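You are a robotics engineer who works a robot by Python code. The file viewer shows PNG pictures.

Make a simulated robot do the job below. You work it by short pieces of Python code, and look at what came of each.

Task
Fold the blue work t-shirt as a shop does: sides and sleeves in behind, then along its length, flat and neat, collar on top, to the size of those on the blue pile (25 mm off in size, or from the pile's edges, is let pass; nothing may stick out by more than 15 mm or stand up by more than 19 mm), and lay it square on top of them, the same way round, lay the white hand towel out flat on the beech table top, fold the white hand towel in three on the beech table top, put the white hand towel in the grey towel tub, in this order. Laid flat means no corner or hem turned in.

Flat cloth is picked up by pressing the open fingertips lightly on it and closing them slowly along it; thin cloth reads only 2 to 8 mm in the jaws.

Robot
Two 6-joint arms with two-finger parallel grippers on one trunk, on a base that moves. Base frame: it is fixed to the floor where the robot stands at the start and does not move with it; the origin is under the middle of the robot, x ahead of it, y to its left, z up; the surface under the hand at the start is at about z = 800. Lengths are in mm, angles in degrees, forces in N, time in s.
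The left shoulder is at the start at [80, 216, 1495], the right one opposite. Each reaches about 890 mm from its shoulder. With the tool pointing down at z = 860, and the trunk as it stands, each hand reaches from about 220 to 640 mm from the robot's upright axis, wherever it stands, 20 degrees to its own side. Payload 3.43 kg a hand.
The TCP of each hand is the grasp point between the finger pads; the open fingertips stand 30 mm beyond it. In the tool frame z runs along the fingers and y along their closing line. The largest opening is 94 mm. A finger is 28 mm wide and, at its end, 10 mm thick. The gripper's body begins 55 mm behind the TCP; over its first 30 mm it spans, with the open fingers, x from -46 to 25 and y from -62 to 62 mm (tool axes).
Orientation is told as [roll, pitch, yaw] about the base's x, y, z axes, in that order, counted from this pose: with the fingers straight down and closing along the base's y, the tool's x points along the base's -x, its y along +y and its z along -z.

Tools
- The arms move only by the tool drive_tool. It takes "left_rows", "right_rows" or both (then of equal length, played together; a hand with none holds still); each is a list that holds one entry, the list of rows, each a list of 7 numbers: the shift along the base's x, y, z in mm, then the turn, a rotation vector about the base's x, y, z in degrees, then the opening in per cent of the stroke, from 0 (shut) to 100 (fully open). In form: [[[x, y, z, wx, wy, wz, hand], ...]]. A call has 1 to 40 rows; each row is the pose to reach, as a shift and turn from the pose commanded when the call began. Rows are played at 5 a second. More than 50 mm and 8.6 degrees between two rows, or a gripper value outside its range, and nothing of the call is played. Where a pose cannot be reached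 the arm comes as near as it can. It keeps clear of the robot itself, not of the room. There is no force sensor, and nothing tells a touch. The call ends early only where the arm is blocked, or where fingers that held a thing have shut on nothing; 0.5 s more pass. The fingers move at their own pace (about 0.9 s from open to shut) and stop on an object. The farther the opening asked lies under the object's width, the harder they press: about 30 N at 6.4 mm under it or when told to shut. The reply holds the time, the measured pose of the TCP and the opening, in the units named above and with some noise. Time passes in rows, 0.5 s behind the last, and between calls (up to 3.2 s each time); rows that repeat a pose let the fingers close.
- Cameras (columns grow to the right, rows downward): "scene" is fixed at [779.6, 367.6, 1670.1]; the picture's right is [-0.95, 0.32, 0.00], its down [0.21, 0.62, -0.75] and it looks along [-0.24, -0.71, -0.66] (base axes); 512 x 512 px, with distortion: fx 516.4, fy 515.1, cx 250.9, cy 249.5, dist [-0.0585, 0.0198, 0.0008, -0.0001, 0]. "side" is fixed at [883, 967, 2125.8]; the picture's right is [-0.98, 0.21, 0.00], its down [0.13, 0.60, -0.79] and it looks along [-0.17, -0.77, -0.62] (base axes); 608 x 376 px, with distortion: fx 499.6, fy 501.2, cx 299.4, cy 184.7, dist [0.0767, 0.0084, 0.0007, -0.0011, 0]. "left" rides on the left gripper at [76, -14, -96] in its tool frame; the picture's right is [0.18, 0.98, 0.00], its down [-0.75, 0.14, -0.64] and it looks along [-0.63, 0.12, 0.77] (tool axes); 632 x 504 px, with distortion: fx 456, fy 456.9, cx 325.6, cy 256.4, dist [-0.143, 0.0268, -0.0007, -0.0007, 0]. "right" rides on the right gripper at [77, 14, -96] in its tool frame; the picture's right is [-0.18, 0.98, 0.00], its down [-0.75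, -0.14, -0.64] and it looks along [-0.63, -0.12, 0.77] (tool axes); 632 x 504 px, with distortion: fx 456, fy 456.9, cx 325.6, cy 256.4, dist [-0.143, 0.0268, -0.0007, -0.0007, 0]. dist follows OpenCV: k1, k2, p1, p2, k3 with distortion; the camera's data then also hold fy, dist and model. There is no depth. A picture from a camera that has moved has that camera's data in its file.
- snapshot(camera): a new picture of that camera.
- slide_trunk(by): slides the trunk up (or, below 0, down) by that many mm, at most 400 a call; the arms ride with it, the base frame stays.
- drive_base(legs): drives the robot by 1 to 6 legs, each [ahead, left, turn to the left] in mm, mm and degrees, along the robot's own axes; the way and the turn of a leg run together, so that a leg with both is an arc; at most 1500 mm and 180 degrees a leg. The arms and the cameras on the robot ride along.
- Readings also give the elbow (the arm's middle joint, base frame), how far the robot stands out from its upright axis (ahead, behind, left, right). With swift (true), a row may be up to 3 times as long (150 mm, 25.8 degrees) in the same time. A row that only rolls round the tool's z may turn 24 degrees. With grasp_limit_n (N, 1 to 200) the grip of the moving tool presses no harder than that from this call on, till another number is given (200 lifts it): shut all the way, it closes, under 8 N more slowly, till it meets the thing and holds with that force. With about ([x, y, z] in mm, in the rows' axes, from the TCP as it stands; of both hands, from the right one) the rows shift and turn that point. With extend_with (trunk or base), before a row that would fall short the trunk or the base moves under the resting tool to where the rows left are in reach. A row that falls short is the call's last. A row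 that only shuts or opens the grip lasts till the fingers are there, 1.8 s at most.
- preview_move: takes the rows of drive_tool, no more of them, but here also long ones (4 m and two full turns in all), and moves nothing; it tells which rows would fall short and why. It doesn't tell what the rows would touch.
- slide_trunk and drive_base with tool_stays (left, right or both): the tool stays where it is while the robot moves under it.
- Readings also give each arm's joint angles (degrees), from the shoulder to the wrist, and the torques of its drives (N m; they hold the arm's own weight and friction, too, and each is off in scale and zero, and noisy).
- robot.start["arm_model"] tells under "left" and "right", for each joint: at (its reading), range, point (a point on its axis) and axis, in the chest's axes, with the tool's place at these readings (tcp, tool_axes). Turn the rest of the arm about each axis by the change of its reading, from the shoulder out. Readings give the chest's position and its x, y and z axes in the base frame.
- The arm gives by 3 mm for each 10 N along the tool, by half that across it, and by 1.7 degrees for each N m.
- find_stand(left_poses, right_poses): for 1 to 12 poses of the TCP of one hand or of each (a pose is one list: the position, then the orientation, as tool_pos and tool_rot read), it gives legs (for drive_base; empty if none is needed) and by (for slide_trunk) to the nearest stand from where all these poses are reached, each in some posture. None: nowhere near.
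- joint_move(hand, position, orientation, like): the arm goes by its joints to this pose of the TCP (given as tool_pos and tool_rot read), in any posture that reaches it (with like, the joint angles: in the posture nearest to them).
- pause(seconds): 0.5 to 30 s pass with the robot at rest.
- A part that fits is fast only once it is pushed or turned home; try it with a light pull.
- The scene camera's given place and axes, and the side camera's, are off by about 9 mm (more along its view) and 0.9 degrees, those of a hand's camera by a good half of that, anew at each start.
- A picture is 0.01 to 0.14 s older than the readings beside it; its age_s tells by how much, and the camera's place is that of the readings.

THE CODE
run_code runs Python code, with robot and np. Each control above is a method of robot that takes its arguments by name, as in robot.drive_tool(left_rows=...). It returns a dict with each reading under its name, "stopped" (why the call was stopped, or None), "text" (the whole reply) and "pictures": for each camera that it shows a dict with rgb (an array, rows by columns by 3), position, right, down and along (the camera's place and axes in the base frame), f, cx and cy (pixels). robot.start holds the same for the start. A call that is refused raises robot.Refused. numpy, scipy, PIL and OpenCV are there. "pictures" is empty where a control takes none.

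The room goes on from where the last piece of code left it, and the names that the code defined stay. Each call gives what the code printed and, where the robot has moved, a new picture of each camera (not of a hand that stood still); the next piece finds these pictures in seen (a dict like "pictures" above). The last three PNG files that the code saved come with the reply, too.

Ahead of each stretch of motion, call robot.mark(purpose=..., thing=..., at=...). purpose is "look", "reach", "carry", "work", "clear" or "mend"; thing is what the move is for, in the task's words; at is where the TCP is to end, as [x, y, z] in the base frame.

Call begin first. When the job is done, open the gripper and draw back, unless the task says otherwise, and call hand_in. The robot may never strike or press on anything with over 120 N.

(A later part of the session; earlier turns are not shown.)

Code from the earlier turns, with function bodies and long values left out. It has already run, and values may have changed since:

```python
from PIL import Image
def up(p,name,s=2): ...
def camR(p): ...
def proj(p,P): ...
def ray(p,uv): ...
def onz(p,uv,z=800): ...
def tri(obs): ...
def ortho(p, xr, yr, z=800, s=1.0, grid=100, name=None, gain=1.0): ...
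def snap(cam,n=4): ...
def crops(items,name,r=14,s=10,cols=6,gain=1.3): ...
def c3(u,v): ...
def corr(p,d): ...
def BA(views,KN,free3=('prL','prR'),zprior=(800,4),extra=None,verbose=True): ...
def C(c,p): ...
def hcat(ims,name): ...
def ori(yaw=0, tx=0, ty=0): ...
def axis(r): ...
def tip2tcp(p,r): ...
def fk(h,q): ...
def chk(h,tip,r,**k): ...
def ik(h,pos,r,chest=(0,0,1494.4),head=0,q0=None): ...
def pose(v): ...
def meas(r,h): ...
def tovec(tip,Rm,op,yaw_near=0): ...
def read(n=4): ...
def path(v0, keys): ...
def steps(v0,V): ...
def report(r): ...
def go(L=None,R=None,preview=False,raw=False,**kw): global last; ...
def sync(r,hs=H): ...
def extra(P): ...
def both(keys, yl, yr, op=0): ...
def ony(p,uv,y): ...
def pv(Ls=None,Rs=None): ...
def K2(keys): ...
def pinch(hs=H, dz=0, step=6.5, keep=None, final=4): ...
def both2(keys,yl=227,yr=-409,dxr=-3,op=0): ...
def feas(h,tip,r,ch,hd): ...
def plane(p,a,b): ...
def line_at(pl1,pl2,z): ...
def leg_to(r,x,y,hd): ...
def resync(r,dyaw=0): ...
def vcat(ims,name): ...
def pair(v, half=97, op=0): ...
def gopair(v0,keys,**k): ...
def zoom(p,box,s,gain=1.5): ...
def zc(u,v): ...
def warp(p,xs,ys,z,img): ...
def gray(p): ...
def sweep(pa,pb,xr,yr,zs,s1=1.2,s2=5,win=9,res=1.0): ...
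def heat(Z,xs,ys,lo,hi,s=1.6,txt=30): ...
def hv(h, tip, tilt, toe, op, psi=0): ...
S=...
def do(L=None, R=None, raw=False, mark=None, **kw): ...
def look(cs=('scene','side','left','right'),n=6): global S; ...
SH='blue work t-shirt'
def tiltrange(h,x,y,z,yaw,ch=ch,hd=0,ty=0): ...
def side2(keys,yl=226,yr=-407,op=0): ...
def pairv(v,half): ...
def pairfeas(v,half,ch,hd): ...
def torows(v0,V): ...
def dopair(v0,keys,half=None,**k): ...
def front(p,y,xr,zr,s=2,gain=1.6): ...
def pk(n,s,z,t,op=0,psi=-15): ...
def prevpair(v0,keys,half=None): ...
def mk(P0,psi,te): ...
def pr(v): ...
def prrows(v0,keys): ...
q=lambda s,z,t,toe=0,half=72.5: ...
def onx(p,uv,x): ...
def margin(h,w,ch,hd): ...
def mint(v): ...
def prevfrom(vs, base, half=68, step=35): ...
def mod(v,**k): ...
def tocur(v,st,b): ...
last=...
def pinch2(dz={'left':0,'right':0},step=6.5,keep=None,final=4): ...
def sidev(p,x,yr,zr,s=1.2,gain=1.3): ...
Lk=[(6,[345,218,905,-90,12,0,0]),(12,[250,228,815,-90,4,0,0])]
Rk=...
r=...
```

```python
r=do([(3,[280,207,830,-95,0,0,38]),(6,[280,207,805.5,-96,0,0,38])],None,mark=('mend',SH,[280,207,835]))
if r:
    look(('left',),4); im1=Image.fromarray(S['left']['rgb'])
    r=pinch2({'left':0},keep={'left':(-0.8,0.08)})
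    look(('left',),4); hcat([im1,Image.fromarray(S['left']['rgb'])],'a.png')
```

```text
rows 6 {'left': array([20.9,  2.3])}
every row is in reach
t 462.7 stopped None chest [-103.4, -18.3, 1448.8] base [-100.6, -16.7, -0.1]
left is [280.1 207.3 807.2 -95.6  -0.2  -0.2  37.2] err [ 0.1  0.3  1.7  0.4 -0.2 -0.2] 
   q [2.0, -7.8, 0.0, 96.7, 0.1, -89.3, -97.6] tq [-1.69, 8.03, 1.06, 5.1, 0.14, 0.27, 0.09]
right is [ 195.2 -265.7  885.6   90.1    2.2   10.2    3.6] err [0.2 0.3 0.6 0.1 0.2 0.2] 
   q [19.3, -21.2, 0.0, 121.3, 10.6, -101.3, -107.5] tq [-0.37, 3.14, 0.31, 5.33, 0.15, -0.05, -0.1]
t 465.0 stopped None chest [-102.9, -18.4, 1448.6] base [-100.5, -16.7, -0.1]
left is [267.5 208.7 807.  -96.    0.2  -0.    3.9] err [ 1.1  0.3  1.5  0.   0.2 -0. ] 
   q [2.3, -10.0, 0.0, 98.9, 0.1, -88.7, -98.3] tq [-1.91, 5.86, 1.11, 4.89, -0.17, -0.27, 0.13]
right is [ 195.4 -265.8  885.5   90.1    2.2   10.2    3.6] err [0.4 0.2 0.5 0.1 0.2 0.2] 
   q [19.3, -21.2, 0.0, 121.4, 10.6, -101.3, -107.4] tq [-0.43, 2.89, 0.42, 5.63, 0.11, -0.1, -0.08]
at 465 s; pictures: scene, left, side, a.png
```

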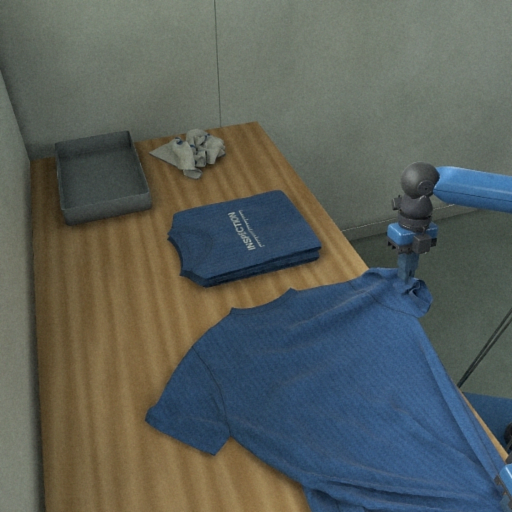

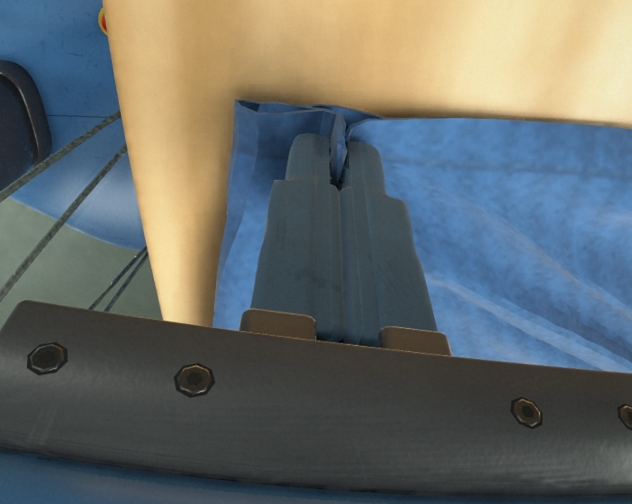

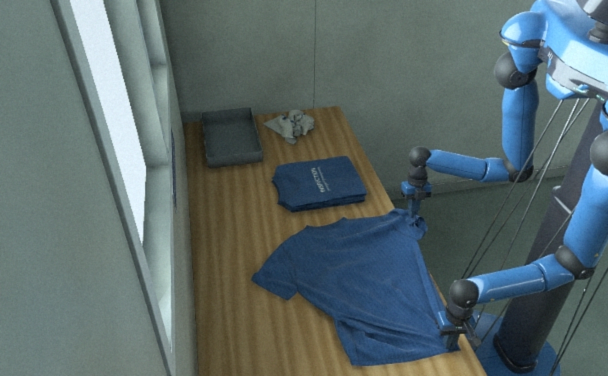

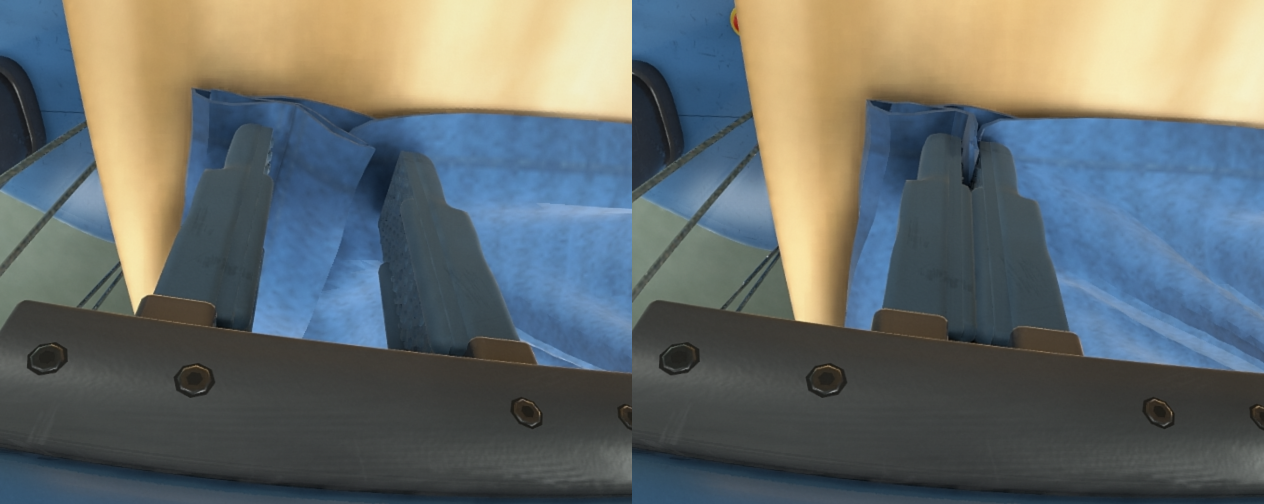

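```python
r=do([(3,[270,210,850,-94,0,0,0])],[(3,[205,-266,900,90,4,10,0])],mark=('mend',SH,[630,235,1330]))
r=robot.drive_base(legs=[leg_to(last,-190,-17,0)],tool_stays='both'); print(r['stopped'])
r=robot.pause(seconds=0.5); last=r; report(r); resync(r,0)
Lk=[(4,[310,216,930,-91,8,0,0]),(11,[470,228,1120,-90,30,0,0]),(20,[632,235,1318,-90,52,0,0])]
Rk=[(4,[275,-268,1000,90,16,10,0]),(11,[465,-264,1205,90,40,10,0]),(20,[635,-260,1405,90,58,10,0])]
r=do(Lk,Rk)
if r:
    look(('scene','side'),3)
    A=zoom(S['scene'],(60,60,460,512),2,1.1); B=zoom(S['side'],(210,70,420,376),3,1.3); hcat([A,B],'a.png')
```

```text
rows 3 {'left': array([21.5,  1. ]), 'right': array([8.4, 1. ])}
every row is in reach
t 466.1 stopped None chest [-102.8, -18.1, 1448.6] base [-100.6, -16.7, -0.1]
left is [269.4 210.6 850.  -94.2   0.    0.    3.7] err [-0.6  0.6  0.  -0.2  0.   0. ] 
   q [2.6, -10.1, 0.0, 106.7, 0.0, -96.6, -96.7] tq [-1.58, 8.81, 1.1, 6.5, -0.02, -0.1, 0.07]
right is [ 205.1 -266.   900.1   89.9    4.    10.1    3.6] err [ 0.1 -0.   0.1 -0.1 -0.   0.1] 
   q [19.1, -20.8, 0.0, 123.6, 11.1, -102.1, -106.7] tq [-1.03, 4.23, 0.24, 5.48, 0.03, -0.16, -0.05]
None
t 469.4 stopped None chest [-192.0, -18.2, 1448.6] base [-189.8, -18.0, 0.2]
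left is [270.2 210.4 850.2 -94.1   0.    0.    3.7] err [ 0.2  0.4  0.2 -0.1  0.   0. ] 
   q [1.8, 4.2, 0.0, 91.6, 0.0, -95.9, -96.0] tq [-1.6, 12.93, 1.18, 6.79, -0.01, -0.09, 0.12]
right is [ 205.5 -265.7  900.1   90.     4.    10.     3.6] err [ 0.5  0.3  0.1  0.  -0.   0. ] 
   q [13.7, -6.8, 0.0, 111.9, 11.0, -103.3, -101.0] tq [-0.49, 8.66, 0.31, 5.66, 0.16, -0.08, -0.08]
{'left': array([270.2, 210.4, 850.2, -94.1,   0. ,   0. ,   0. ]), 'right': array([ 205.5, -265.7,  900.1,   90. ,    4. ,   10. ,    0. ])}
rows 20 {'left': array([37.3,  3.4]), 'right': array([41.1,  3.9])}
every row is in reach
t 474.3 stopped None chest [-191.6, -18.1, 1448.6] base [-189.8, -18.0, 0.2]
left is [ 632.8  235.1 1317.8  -90.2   52.    -0.1    3.7] err [ 0.8  0.1 -0.2 -0.2 -0.  -0.1] 
   q [3.7, 53.3, 0.0, 82.4, 3.1, -83.7, -92.9] tq [-0.9, 25.76, 1.16, 6.49, -0.15, 0.88, 0.09]
right is [ 634.9 -259.9 1404.5   90.3   57.9   10.2    3.6] err [-0.1  0.1 -0.5  0.3 -0.1  0.2] 
   q [6.4, 59.3, 0.0, 83.6, 13.9, -85.3, -90.0] tq [0.82, 30.09, 0.43, 5.15, 0.05, 1.02, -0.13]
at 476 s; pictures: scene, right, left, side, a.png
```

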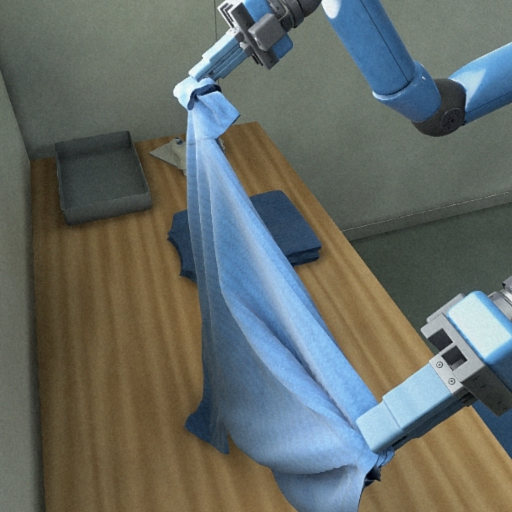

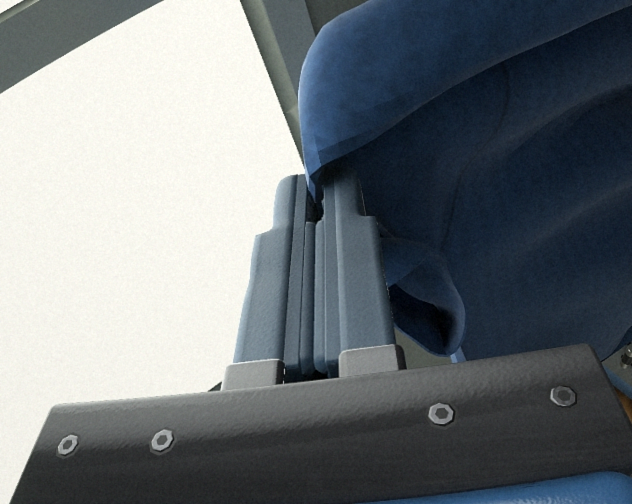

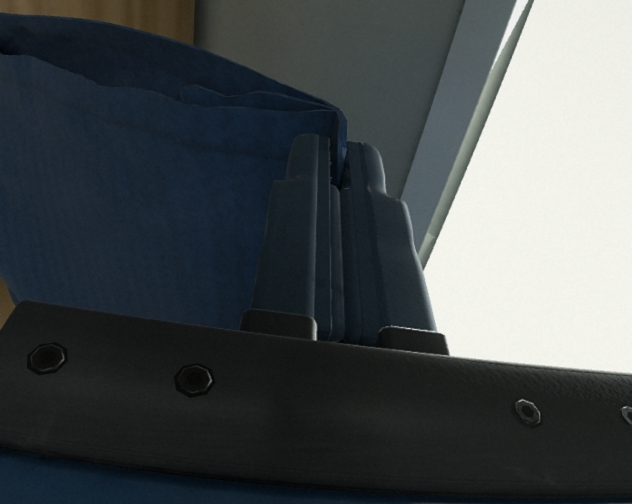

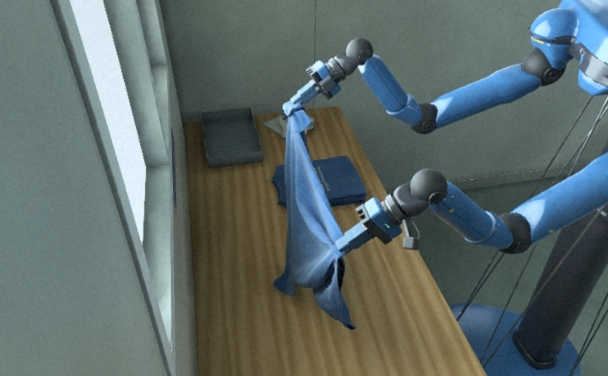

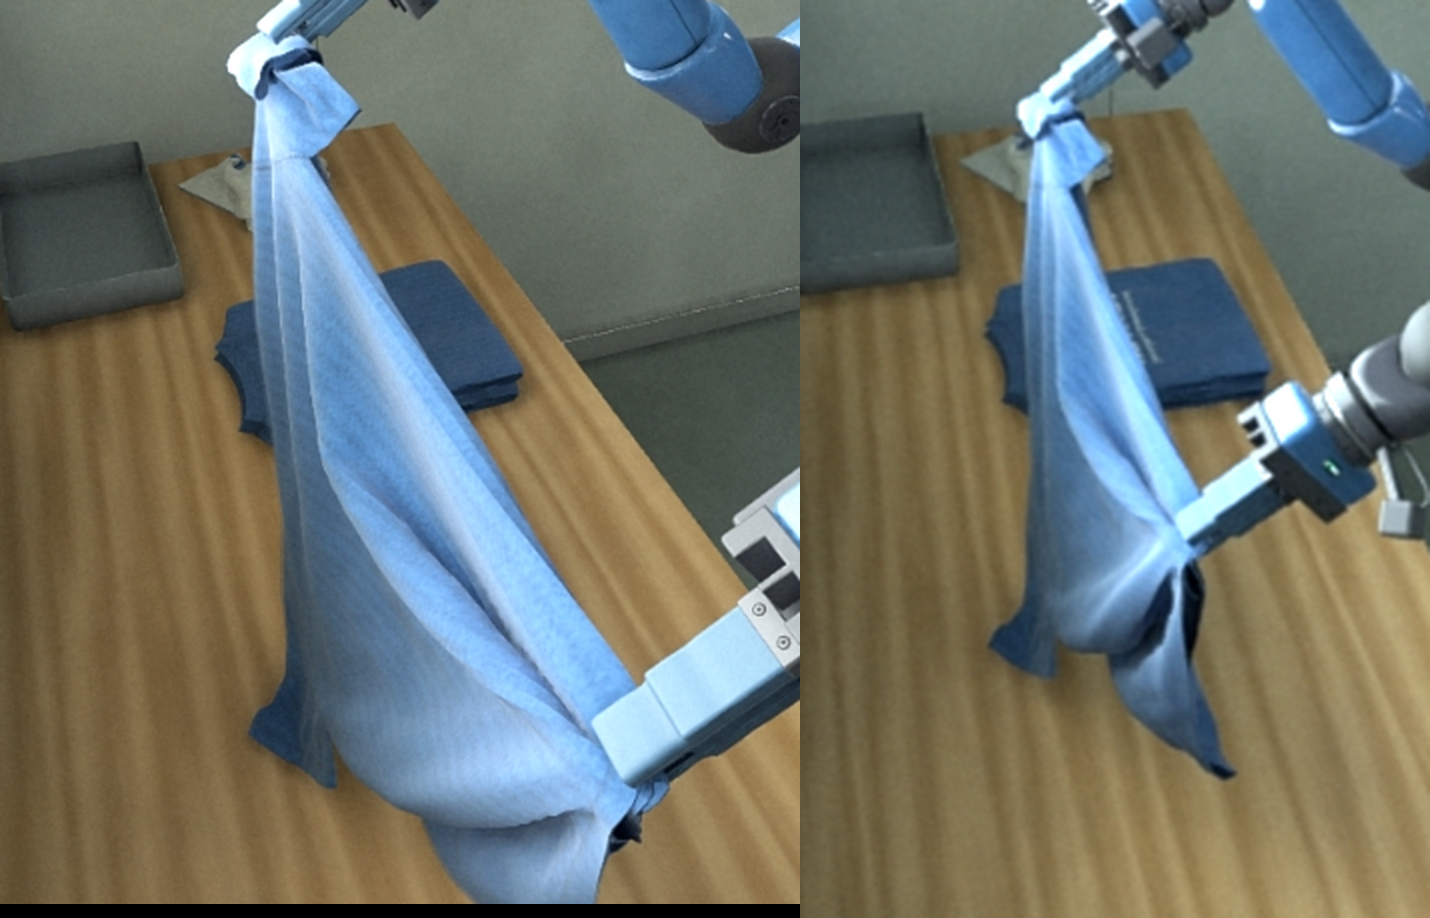

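```python
print([onz(S['side'],(353,328),z).round() for z in (800,850,900,950)], onz(S['side'],(274,285),803).round())
r=do([(5,[632,252,1335,-90,53,0,0])],[(5,[635,-276,1402,90,58,10,0])])
if r:
    look(('scene','side'),3)
    A=zoom(S['scene'],(60,60,460,512),2,1.1); B=zoom(S['side'],(210,70,420,376),3,1.3); hcat([A,B],'a.png')
```

```text
[array([[525.,  94., 800.]]), array([[538., 127., 850.]]), array([[552., 160., 900.]]), array([[565., 194., 950.]])] [[ 736. -121.  803.]]
rows 5 {'left': array([7. , 0.3]), 'right': array([4.8, 0. ])}
every row is in reach
t 477.6 stopped None chest [-191.8, -18.2, 1448.6] base [-189.8, -18.0, 0.2]
left is [ 632.5  250.5 1334.6  -90.2   52.9   -0.2    3.7] err [ 0.5 -1.5 -0.4 -0.2 -0.1 -0.2] 
   q [5.4, 54.6, 0.0, 82.6, 4.6, -84.4, -93.9] tq [0.94, 27.03, 1.16, 6.12, -0.56, 0.85, 0.04]
right is [ 634.4 -274.6 1400.9   90.4   57.8   10.4    3.6] err [-0.6  1.4 -1.1  0.4 -0.2  0.4] 
   q [8.1, 59.1, 0.0, 83.2, 15.5, -85.0, -91.1] tq [2.72, 30.89, 0.48, 4.57, -0.66, 1.25, -0.18]
at 478 s; pictures: scene, right, left, side, a.png
```

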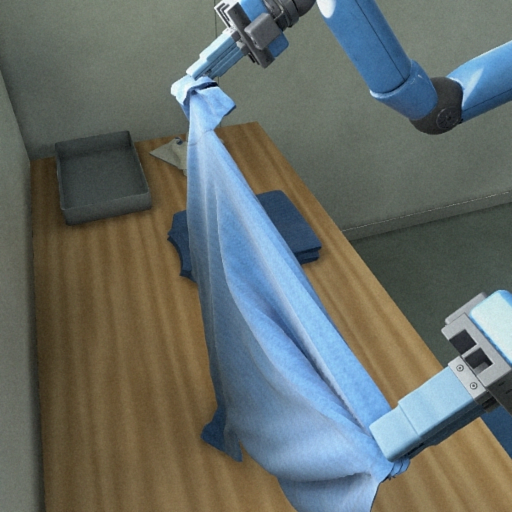

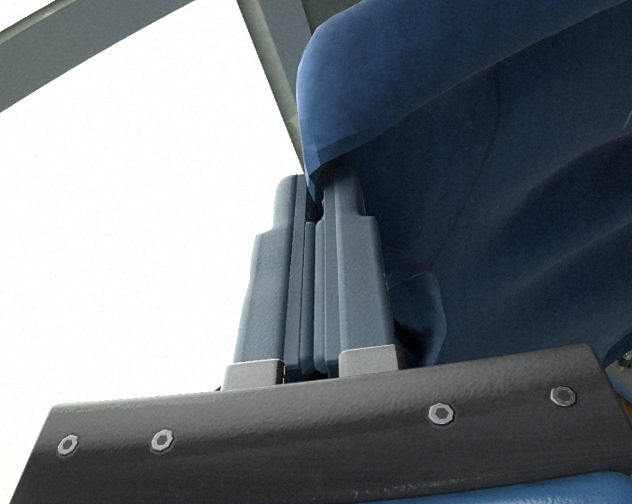

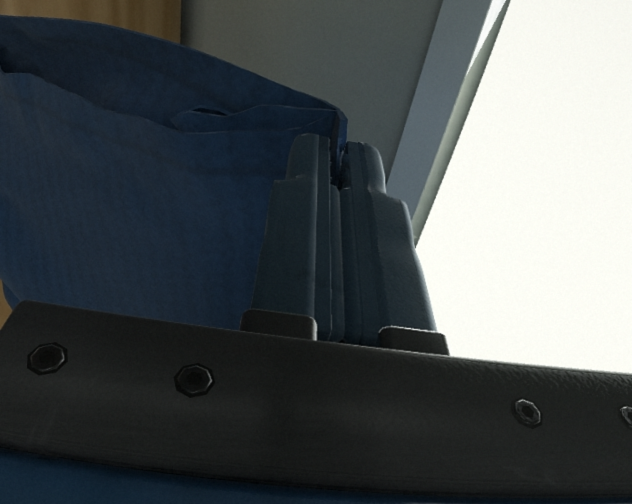

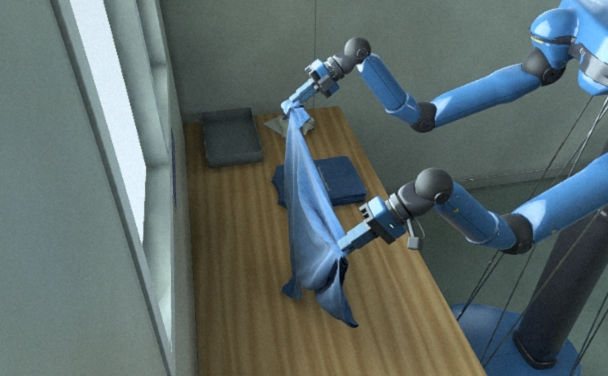

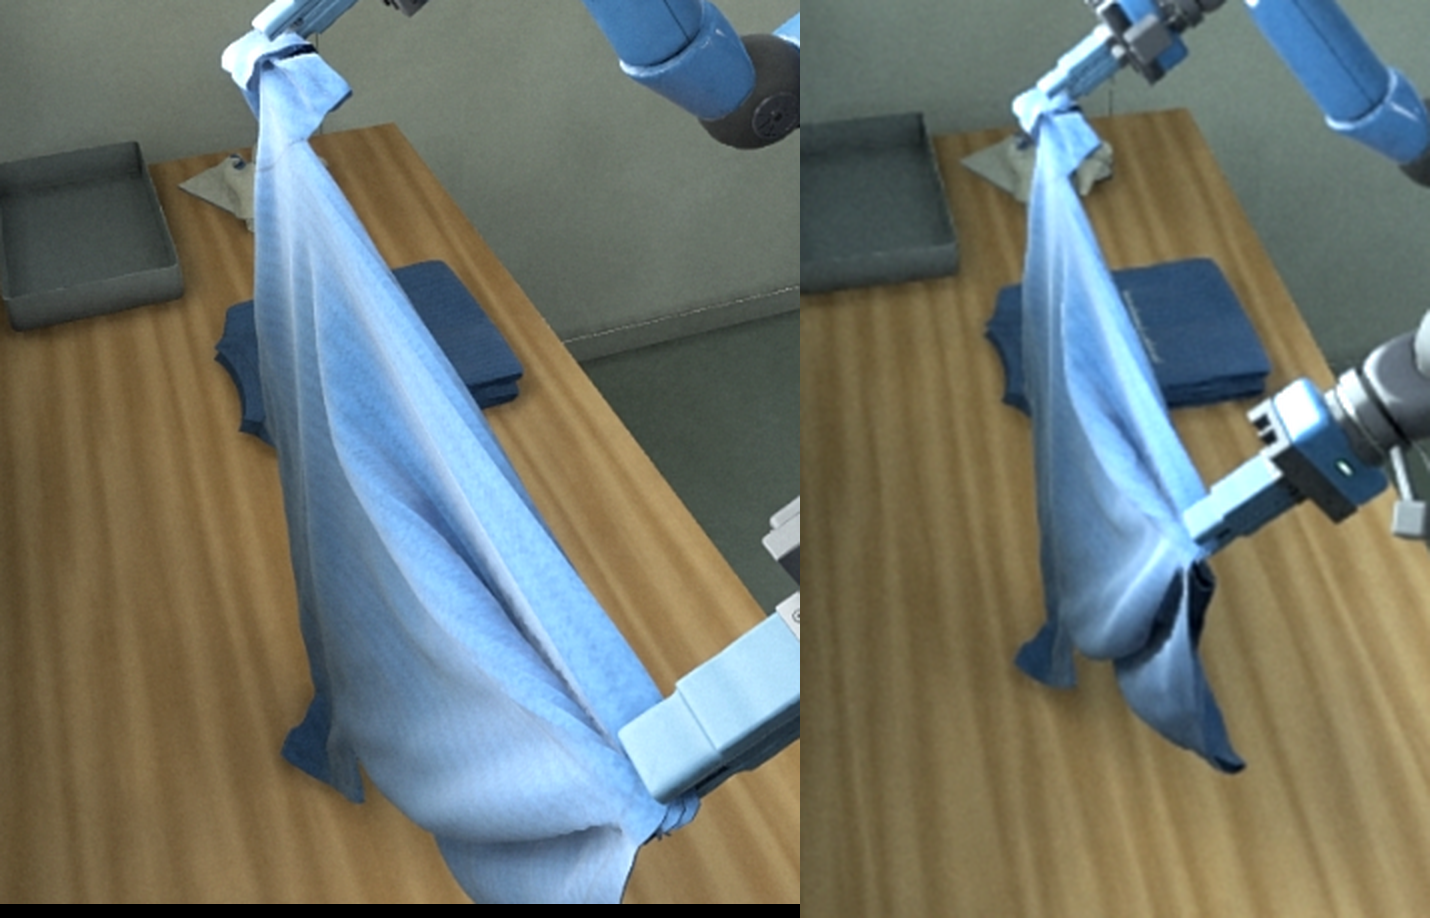

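```python
look(n=10)
zoom(S['left'],(0,0,400,260),3,2.6).save('a.png')
zoom(S['right'],(280,0,632,380),3,3.0).save('b.png')
hcat([zoom(S['scene'],(330,420,430,512),6,1.0),zoom(S['side'],(305,235,375,335),7,1.8)],'c.png')
```

```text
at 478 s; pictures: a.png, b.png, c.png
```

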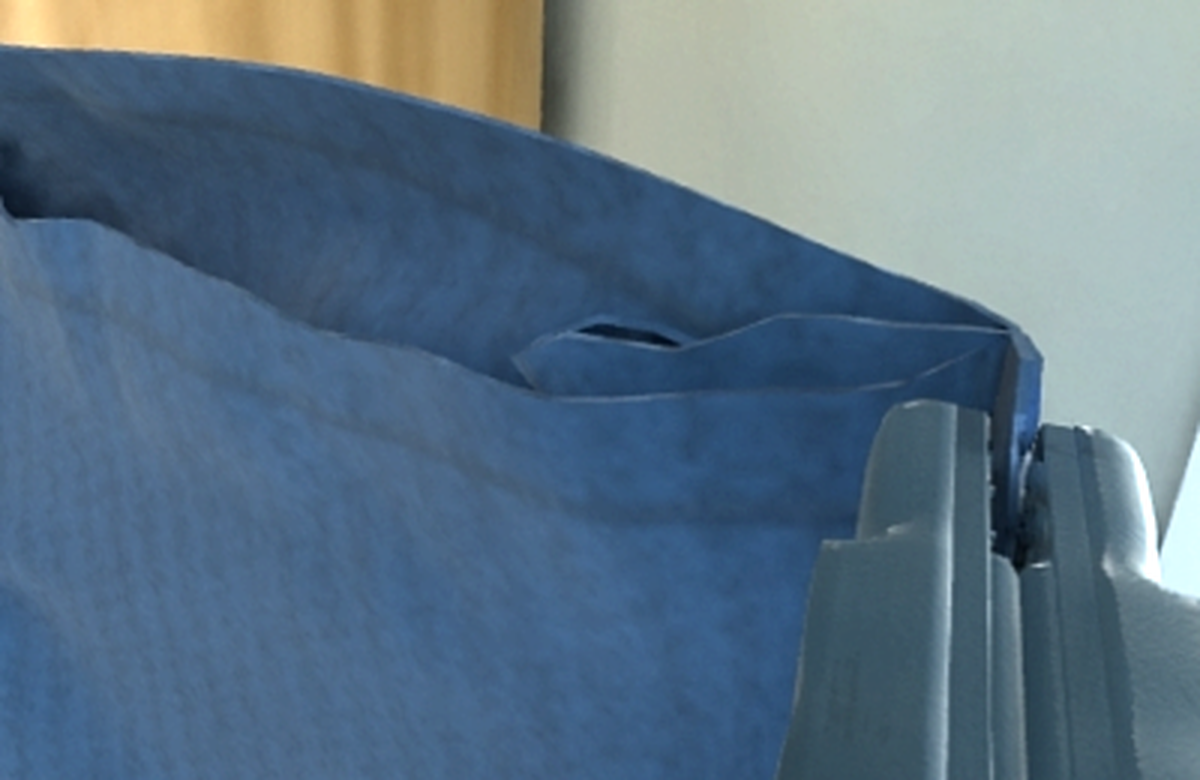

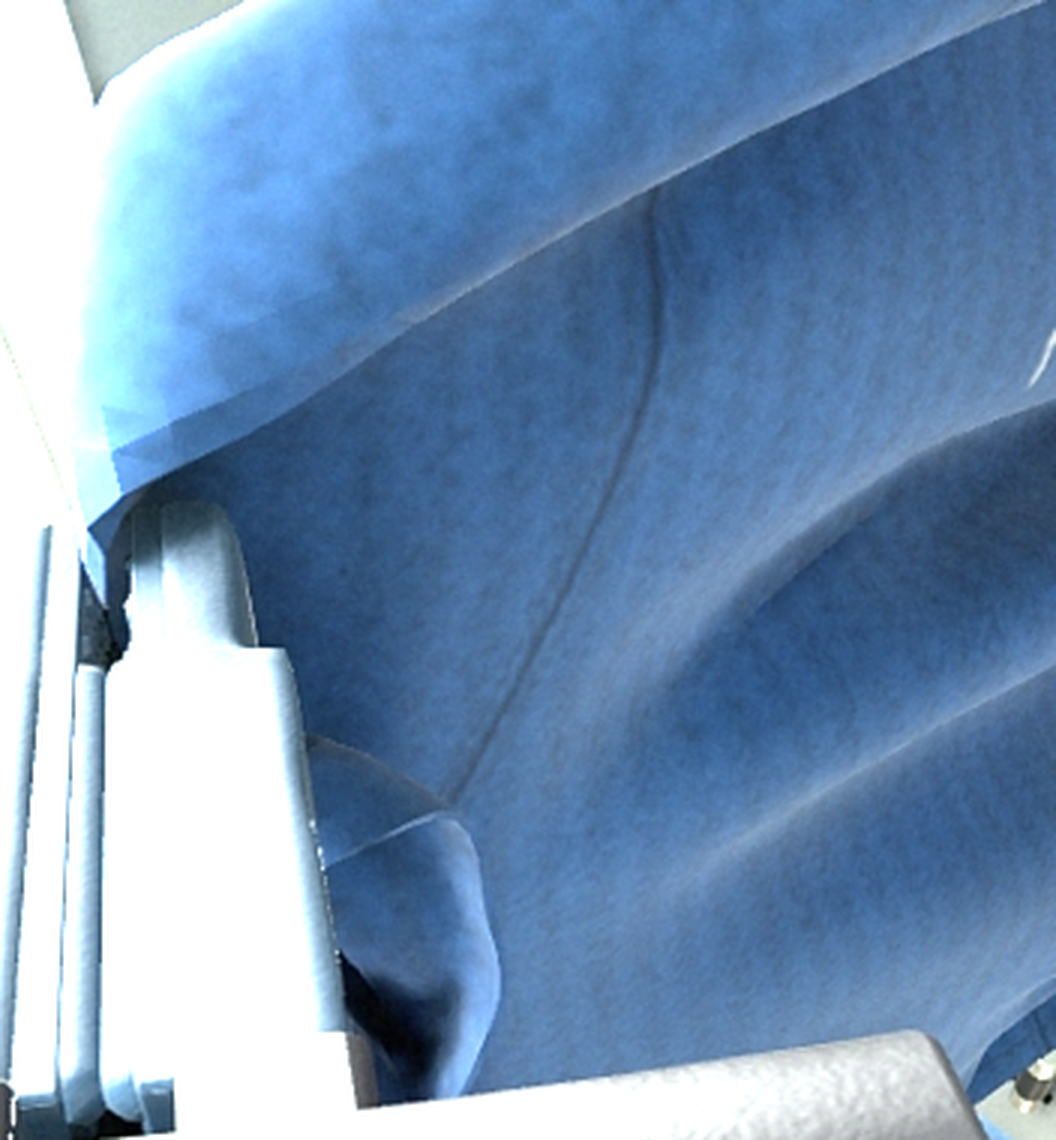

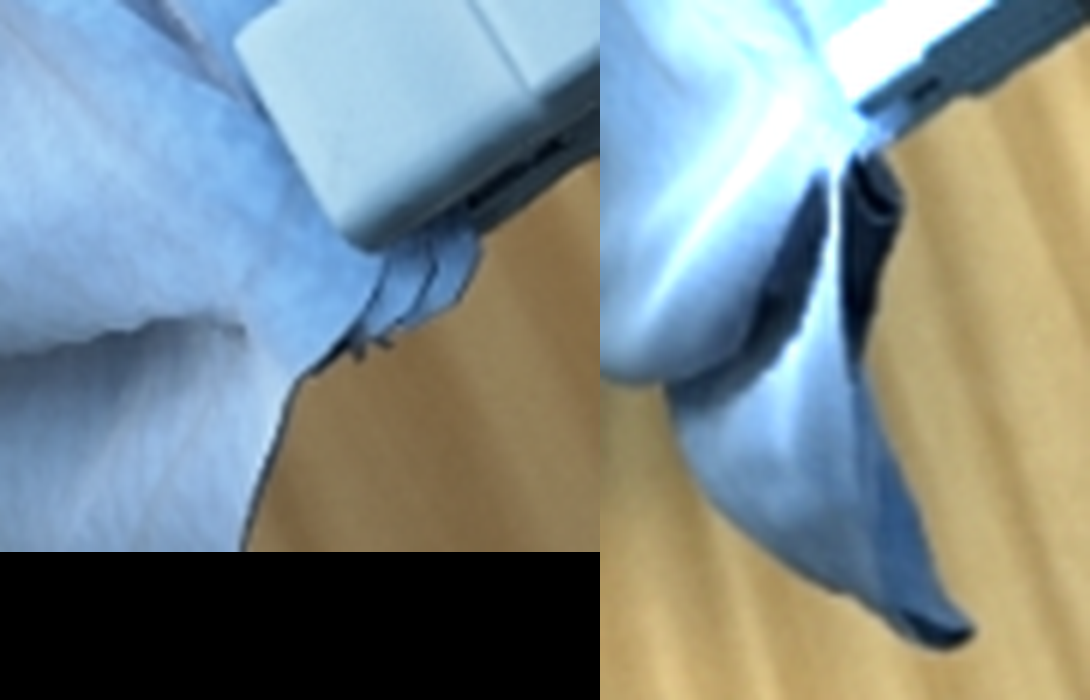

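```python
Lk=[(4,[610,238,1255,-90,48,0,0]),(12,[430,232,1010,-90,22,0,0]),(17,[305,230,870,-90,6,0,0]),(21,[250,230,812,-90,0,0,0])]
Rk=[(4,[590,-262,1335,90,53,10,0]),(12,[390,-260,1105,90,31,10,0]),(17,[260,-260,960,90,14,10,0]),(21,[200,-260,895,90,4,10,0])]
r=do(Lk,Rk,mark=('mend',SH,[250,230,842]))
if r:
    r=do([(3,[240,230,812,-90,0,0,34]),(7,[250,230,866,-90,0,0,40])],None)
    look(n=8); S0=dict(S)
    A=ortho(S['side'],(150,900),(-480,340),z=806,s=1.3,gain=1.4,name='a.png')
    zoom(S['left'],(160,40,480,260),4,1.3).save('b.png')
```

```text
rows 21 {'left': array([40.8,  3.8]), 'right': array([40.7,  3.6])}
every row is in reach
t 483.6 stopped None chest [-192.4, -18.3, 1448.6] base [-189.8, -18.0, 0.2]
left is [250.6 230.1 813.  -89.8   0.1   0.2   3.9] err [0.6 0.1 1.  0.2 0.1 0.2] 
   q [4.9, 1.6, 0.0, 88.0, -0.1, -89.5, -94.8] tq [-1.45, 11.65, 1.11, 6.15, -0.13, -0.17, 0.12]
right is [ 200.2 -259.6  894.9   89.8    4.3   10.2    3.6] err [ 0.2  0.4 -0.1 -0.2  0.3  0.2] 
   q [13.0, -8.1, 0.0, 112.1, 11.2, -101.9, -100.2] tq [-0.48, 8.84, 0.22, 5.73, 0.11, -0.05, -0.07]
rows 7 {'left': array([18.9,  0. ])}
every row is in reach
t 485.5 stopped None chest [-192.2, -18.1, 1448.6] base [-189.7, -18.0, 0.2]
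left is [250.1 229.7 866.5 -90.2   0.2   0.1  38.2] err [ 0.1 -0.3  0.5 -0.2  0.2  0.1] 
   q [4.9, 1.1, 0.0, 98.2, -0.1, -99.1, -95.2] tq [-1.27, 11.5, 1.08, 6.46, 0.04, 0.01, 0.07]
right is [ 200.3 -259.6  895.    89.8    4.3   10.2    3.6] err [ 0.3  0.4 -0.  -0.2  0.3  0.2] 
   q [13.0, -8.1, 0.0, 112.2, 11.2, -101.9, -100.2] tq [-0.33, 8.38, 0.1, 5.6, 0.22, -0.05, -0.08]
at 486 s; pictures: scene, right, left, side, a.png, b.png
```

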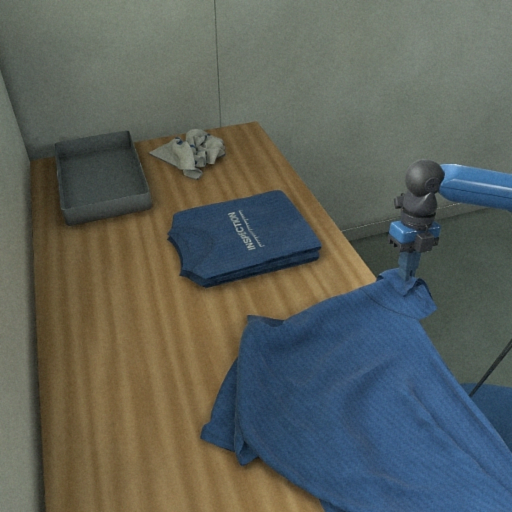

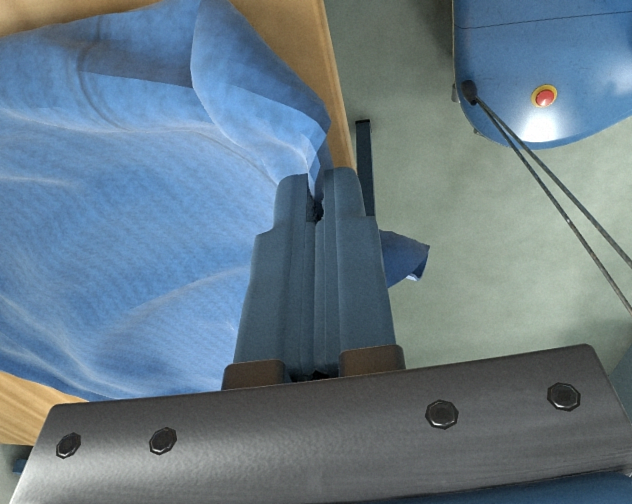

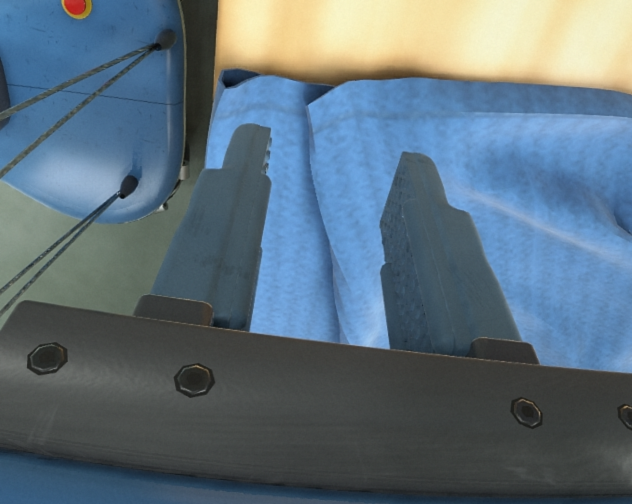

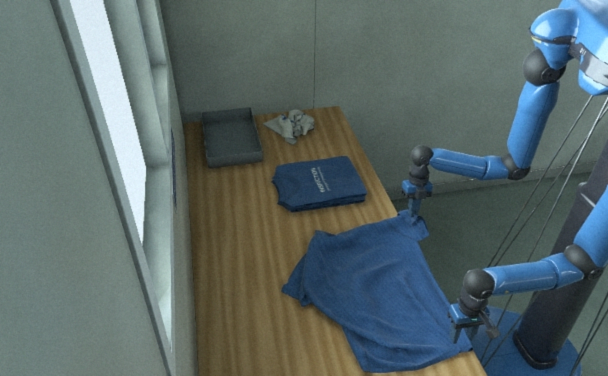

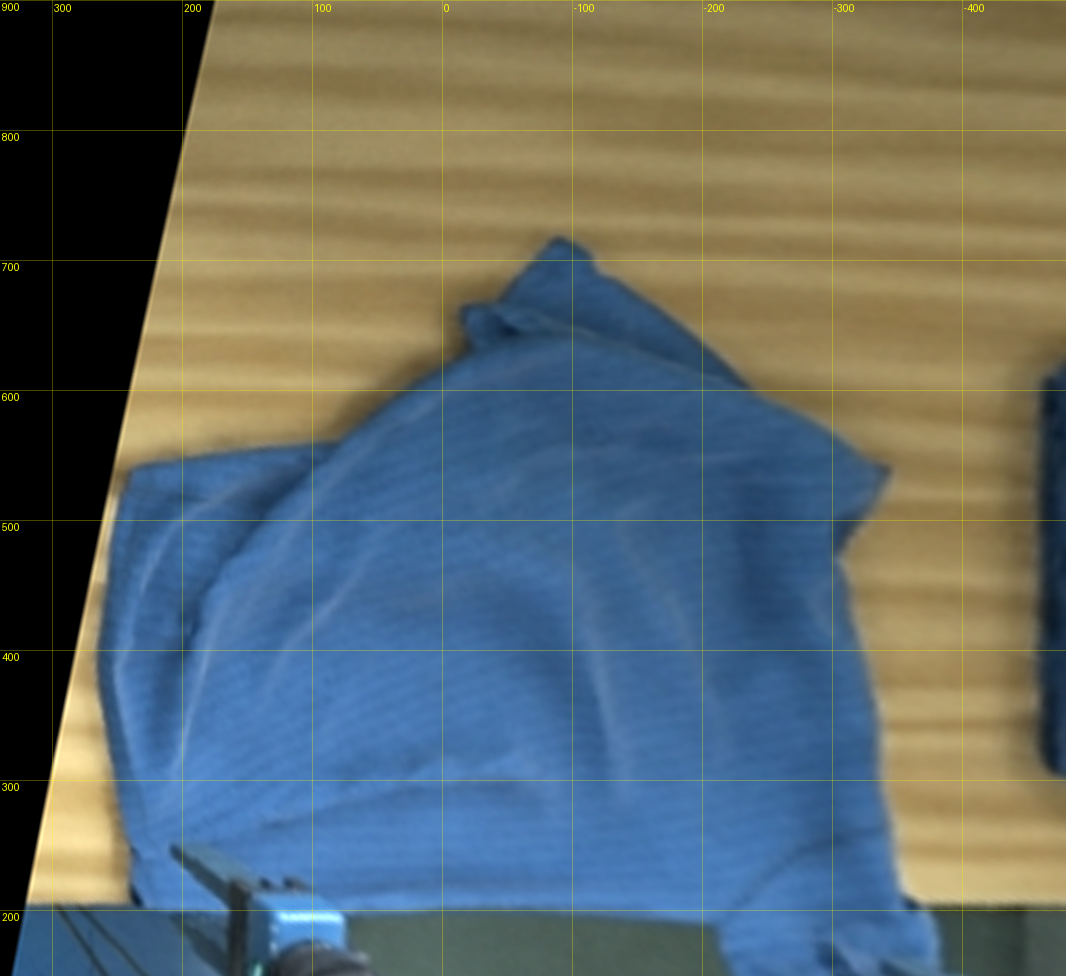

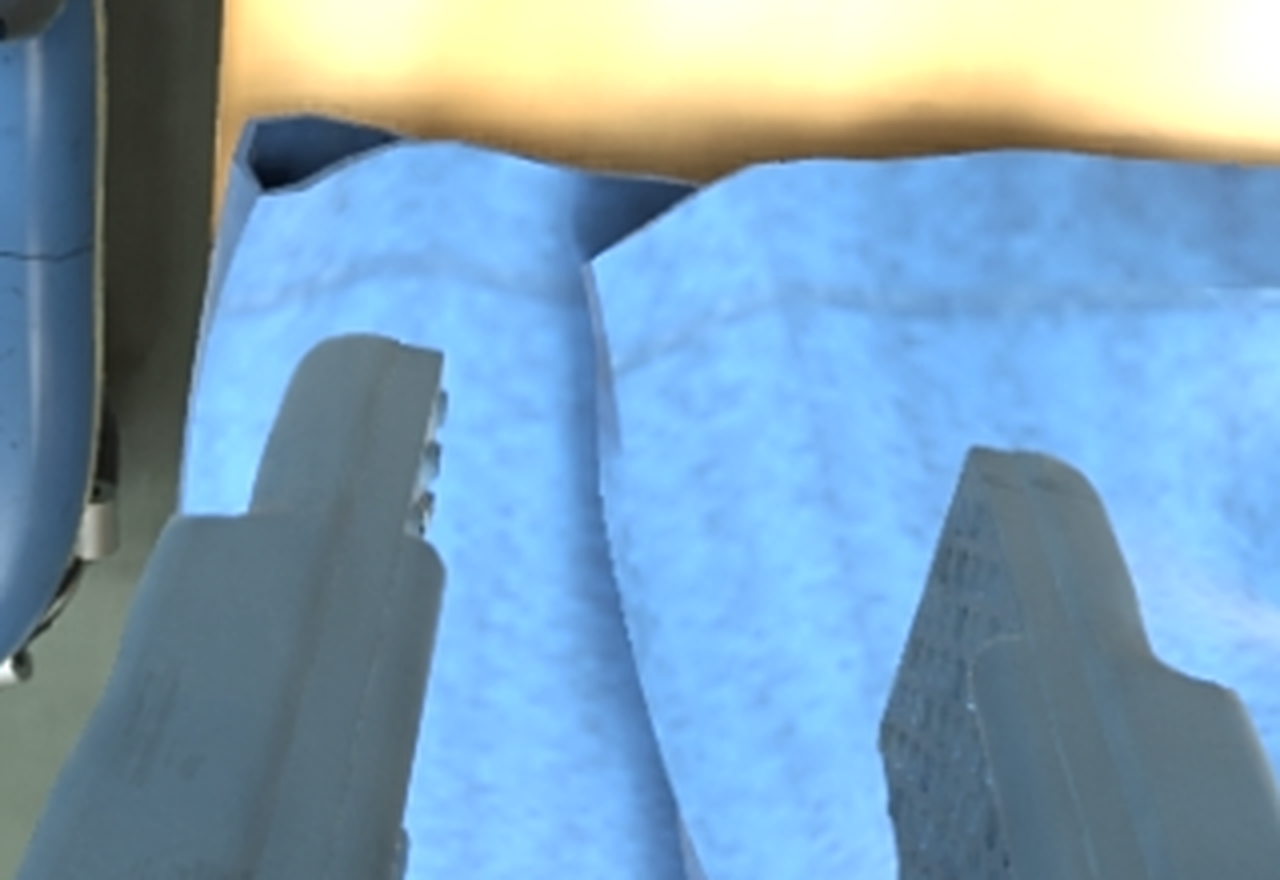

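```python
A=ortho(S['left'],(170,300),(160,280),z=806,s=7,gain=1.1,grid=10,name='a.png')
```

```text
at 486 s; pictures: a.png
```

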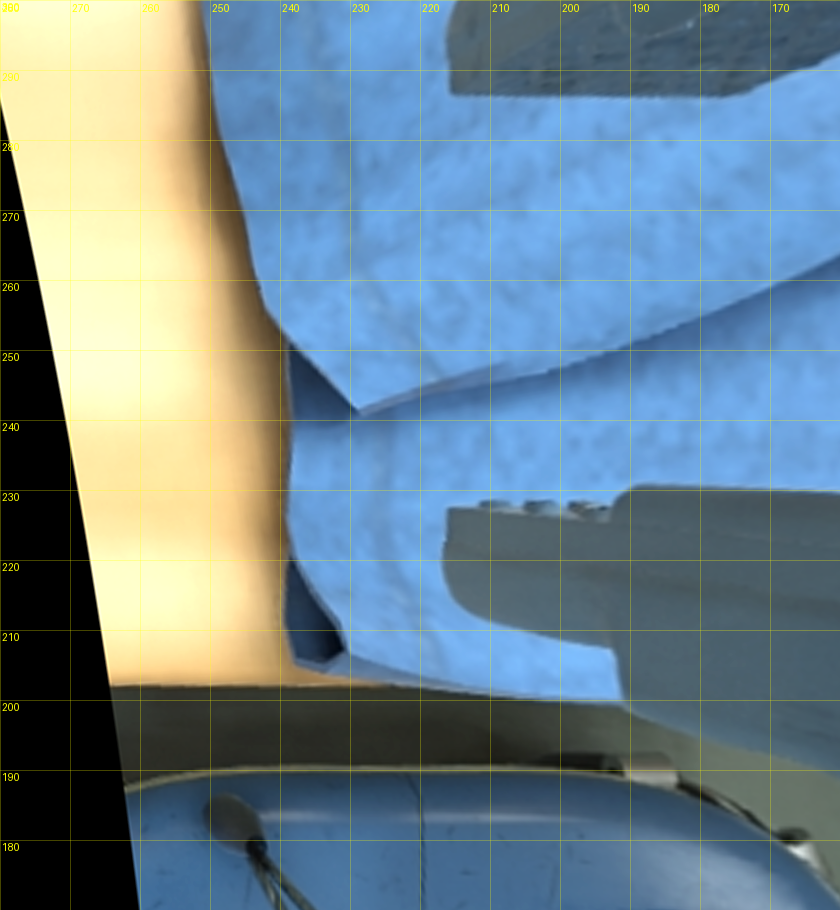

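```python
r=do([(3,[214,222,828,-90,0,0,36]),(6,[209,221,801.5,-90,0,0,36])],None,mark=('mend',SH,[209,221,831]))
if r:
    look(('left',),4); im1=Image.fromarray(S['left']['rgb'])
    r=pinch2({'left':0},keep={'left':(0.85,0)})
    look(('left',),4); hcat([im1,Image.fromarray(S['left']['rgb'])],'a.png')
```

```text
rows 6 {'left': array([23.4,  0. ])}
every row is in reach
t 487.3 stopped None chest [-192.9, -18.2, 1448.7] base [-189.8, -17.9, 0.2]
left is [209.2 221.1 802.7 -90.2   0.3   0.2  35.4] err [ 0.2  0.1  1.2 -0.2  0.3  0.2] 
   q [4.0, -4.9, 0.0, 93.2, -0.2, -87.9, -94.3] tq [-1.25, 8.62, 1.18, 6.06, 0.05, -0.04, 0.07]
right is [ 199.9 -259.6  895.1   89.8    4.3   10.2    3.6] err [-0.1  0.4  0.1 -0.2  0.3  0.2] 
   q [13.0, -8.1, 0.0, 112.1, 11.2, -101.9, -100.2] tq [-0.5, 8.38, 0.26, 5.32, 0.24, -0.02, -0.08]
t 489.0 stopped None chest [-193.0, -18.4, 1448.6] base [-189.8, -18.0, 0.2]
left is [221.8 220.9 802.8 -90.2  -0.1  -0.2   2.7] err [-0.8 -0.1  1.3 -0.2 -0.1 -0.2] 
   q [4.0, -2.6, 0.0, 90.8, 0.2, -88.3, -94.4] tq [-1.48, 10.48, 1.11, 5.49, -0.09, 0.14, 0.13]
right is [ 199.8 -259.7  895.1   89.8    4.3   10.2    3.6] err [-0.2  0.3  0.1 -0.2  0.3  0.2] 
   q [13.0, -8.1, 0.0, 112.1, 11.2, -101.9, -100.2] tq [-0.31, 8.35, 0.31, 5.56, 0.2, -0.06, -0.11]
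at 489 s; pictures: scene, left, side, a.png
```

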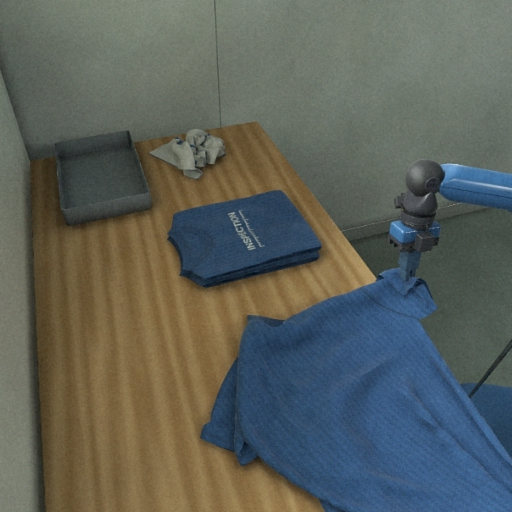

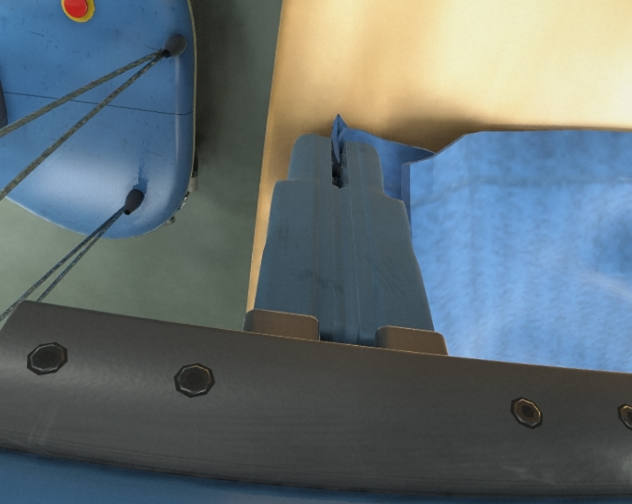

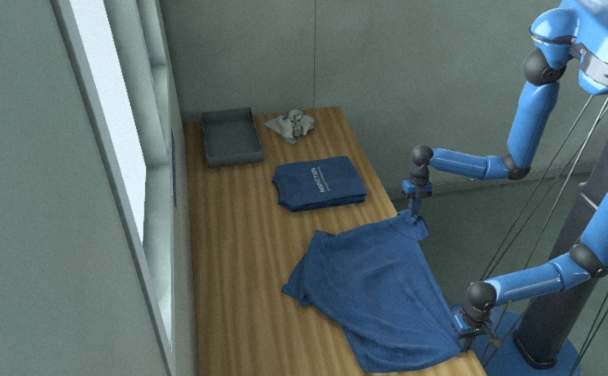

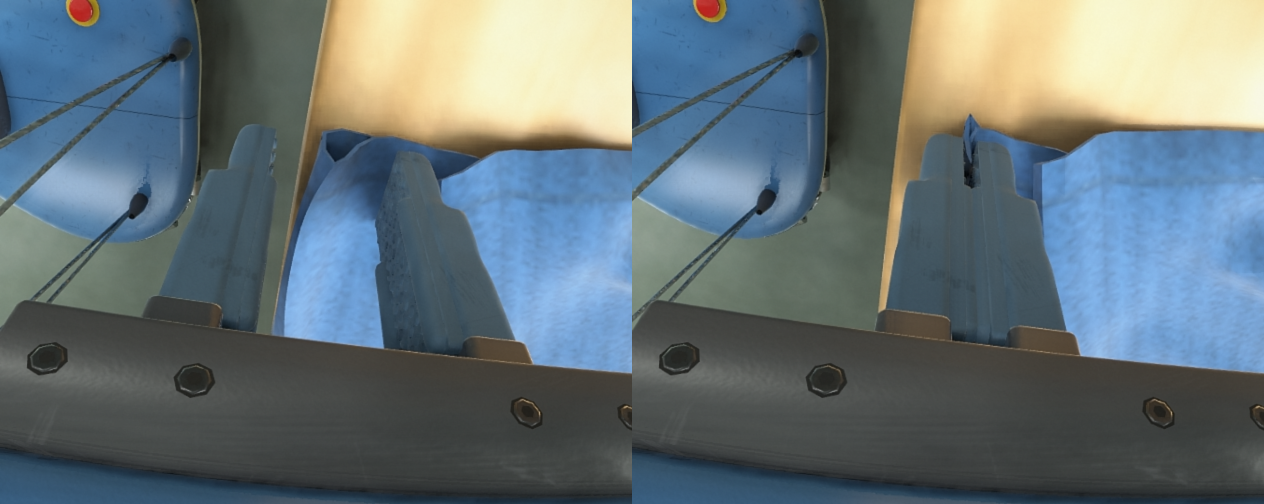

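```python
Lk=[(5,[265,228,900,-90,6,0,0]),(13,[450,238,1150,-90,33,0,0]),(24,[700,245,1470,-90,62,0,0])]
Rk=[(5,[245,-262,985,90,15,10,0]),(13,[450,-260,1215,90,41,10,0]),(24,[700,-258,1510,90,65,10,0])]
r=do(Lk,Rk,mark=('mend',SH,[700,245,1485]))
if r:
    look(('scene','side'),1);look(n=3)
    A=zoom(S['scene'],(40,0,420,512),2,1.0); B=zoom(S['side'],(190,50,420,376),3,1.3); hcat([A,B],'a.png')
```

```text
rows 24 {'left': array([47.3,  3.9]), 'right': array([45.3,  3.5])}
every row is in reach
t 494.9 stopped None chest [-191.6, -18.1, 1448.6] base [-189.8, -18.0, 0.2]
left is [ 700.7  244.6 1469.6  -90.4   62.    -0.3    2.6] err [ 0.7 -0.4 -0.4 -0.4 -0.  -0.3] 
   q [4.4, 73.3, 0.0, 62.1, 4.4, -73.5, -93.6] tq [-0.83, 28.43, 1.05, 6.73, -0.15, 1.03, 0.1]
right is [ 700.4 -257.7 1508.9   90.1   64.9   10.3    3.4] err [ 0.4  0.3 -1.1  0.1 -0.1  0.3] 
   q [5.6, 76.1, 0.0, 61.3, 13.8, -72.9, -91.3] tq [1.21, 32.85, 0.3, 5.66, -0.02, 1.09, -0.16]
at 497 s; pictures: scene, right, left, side, a.png
```

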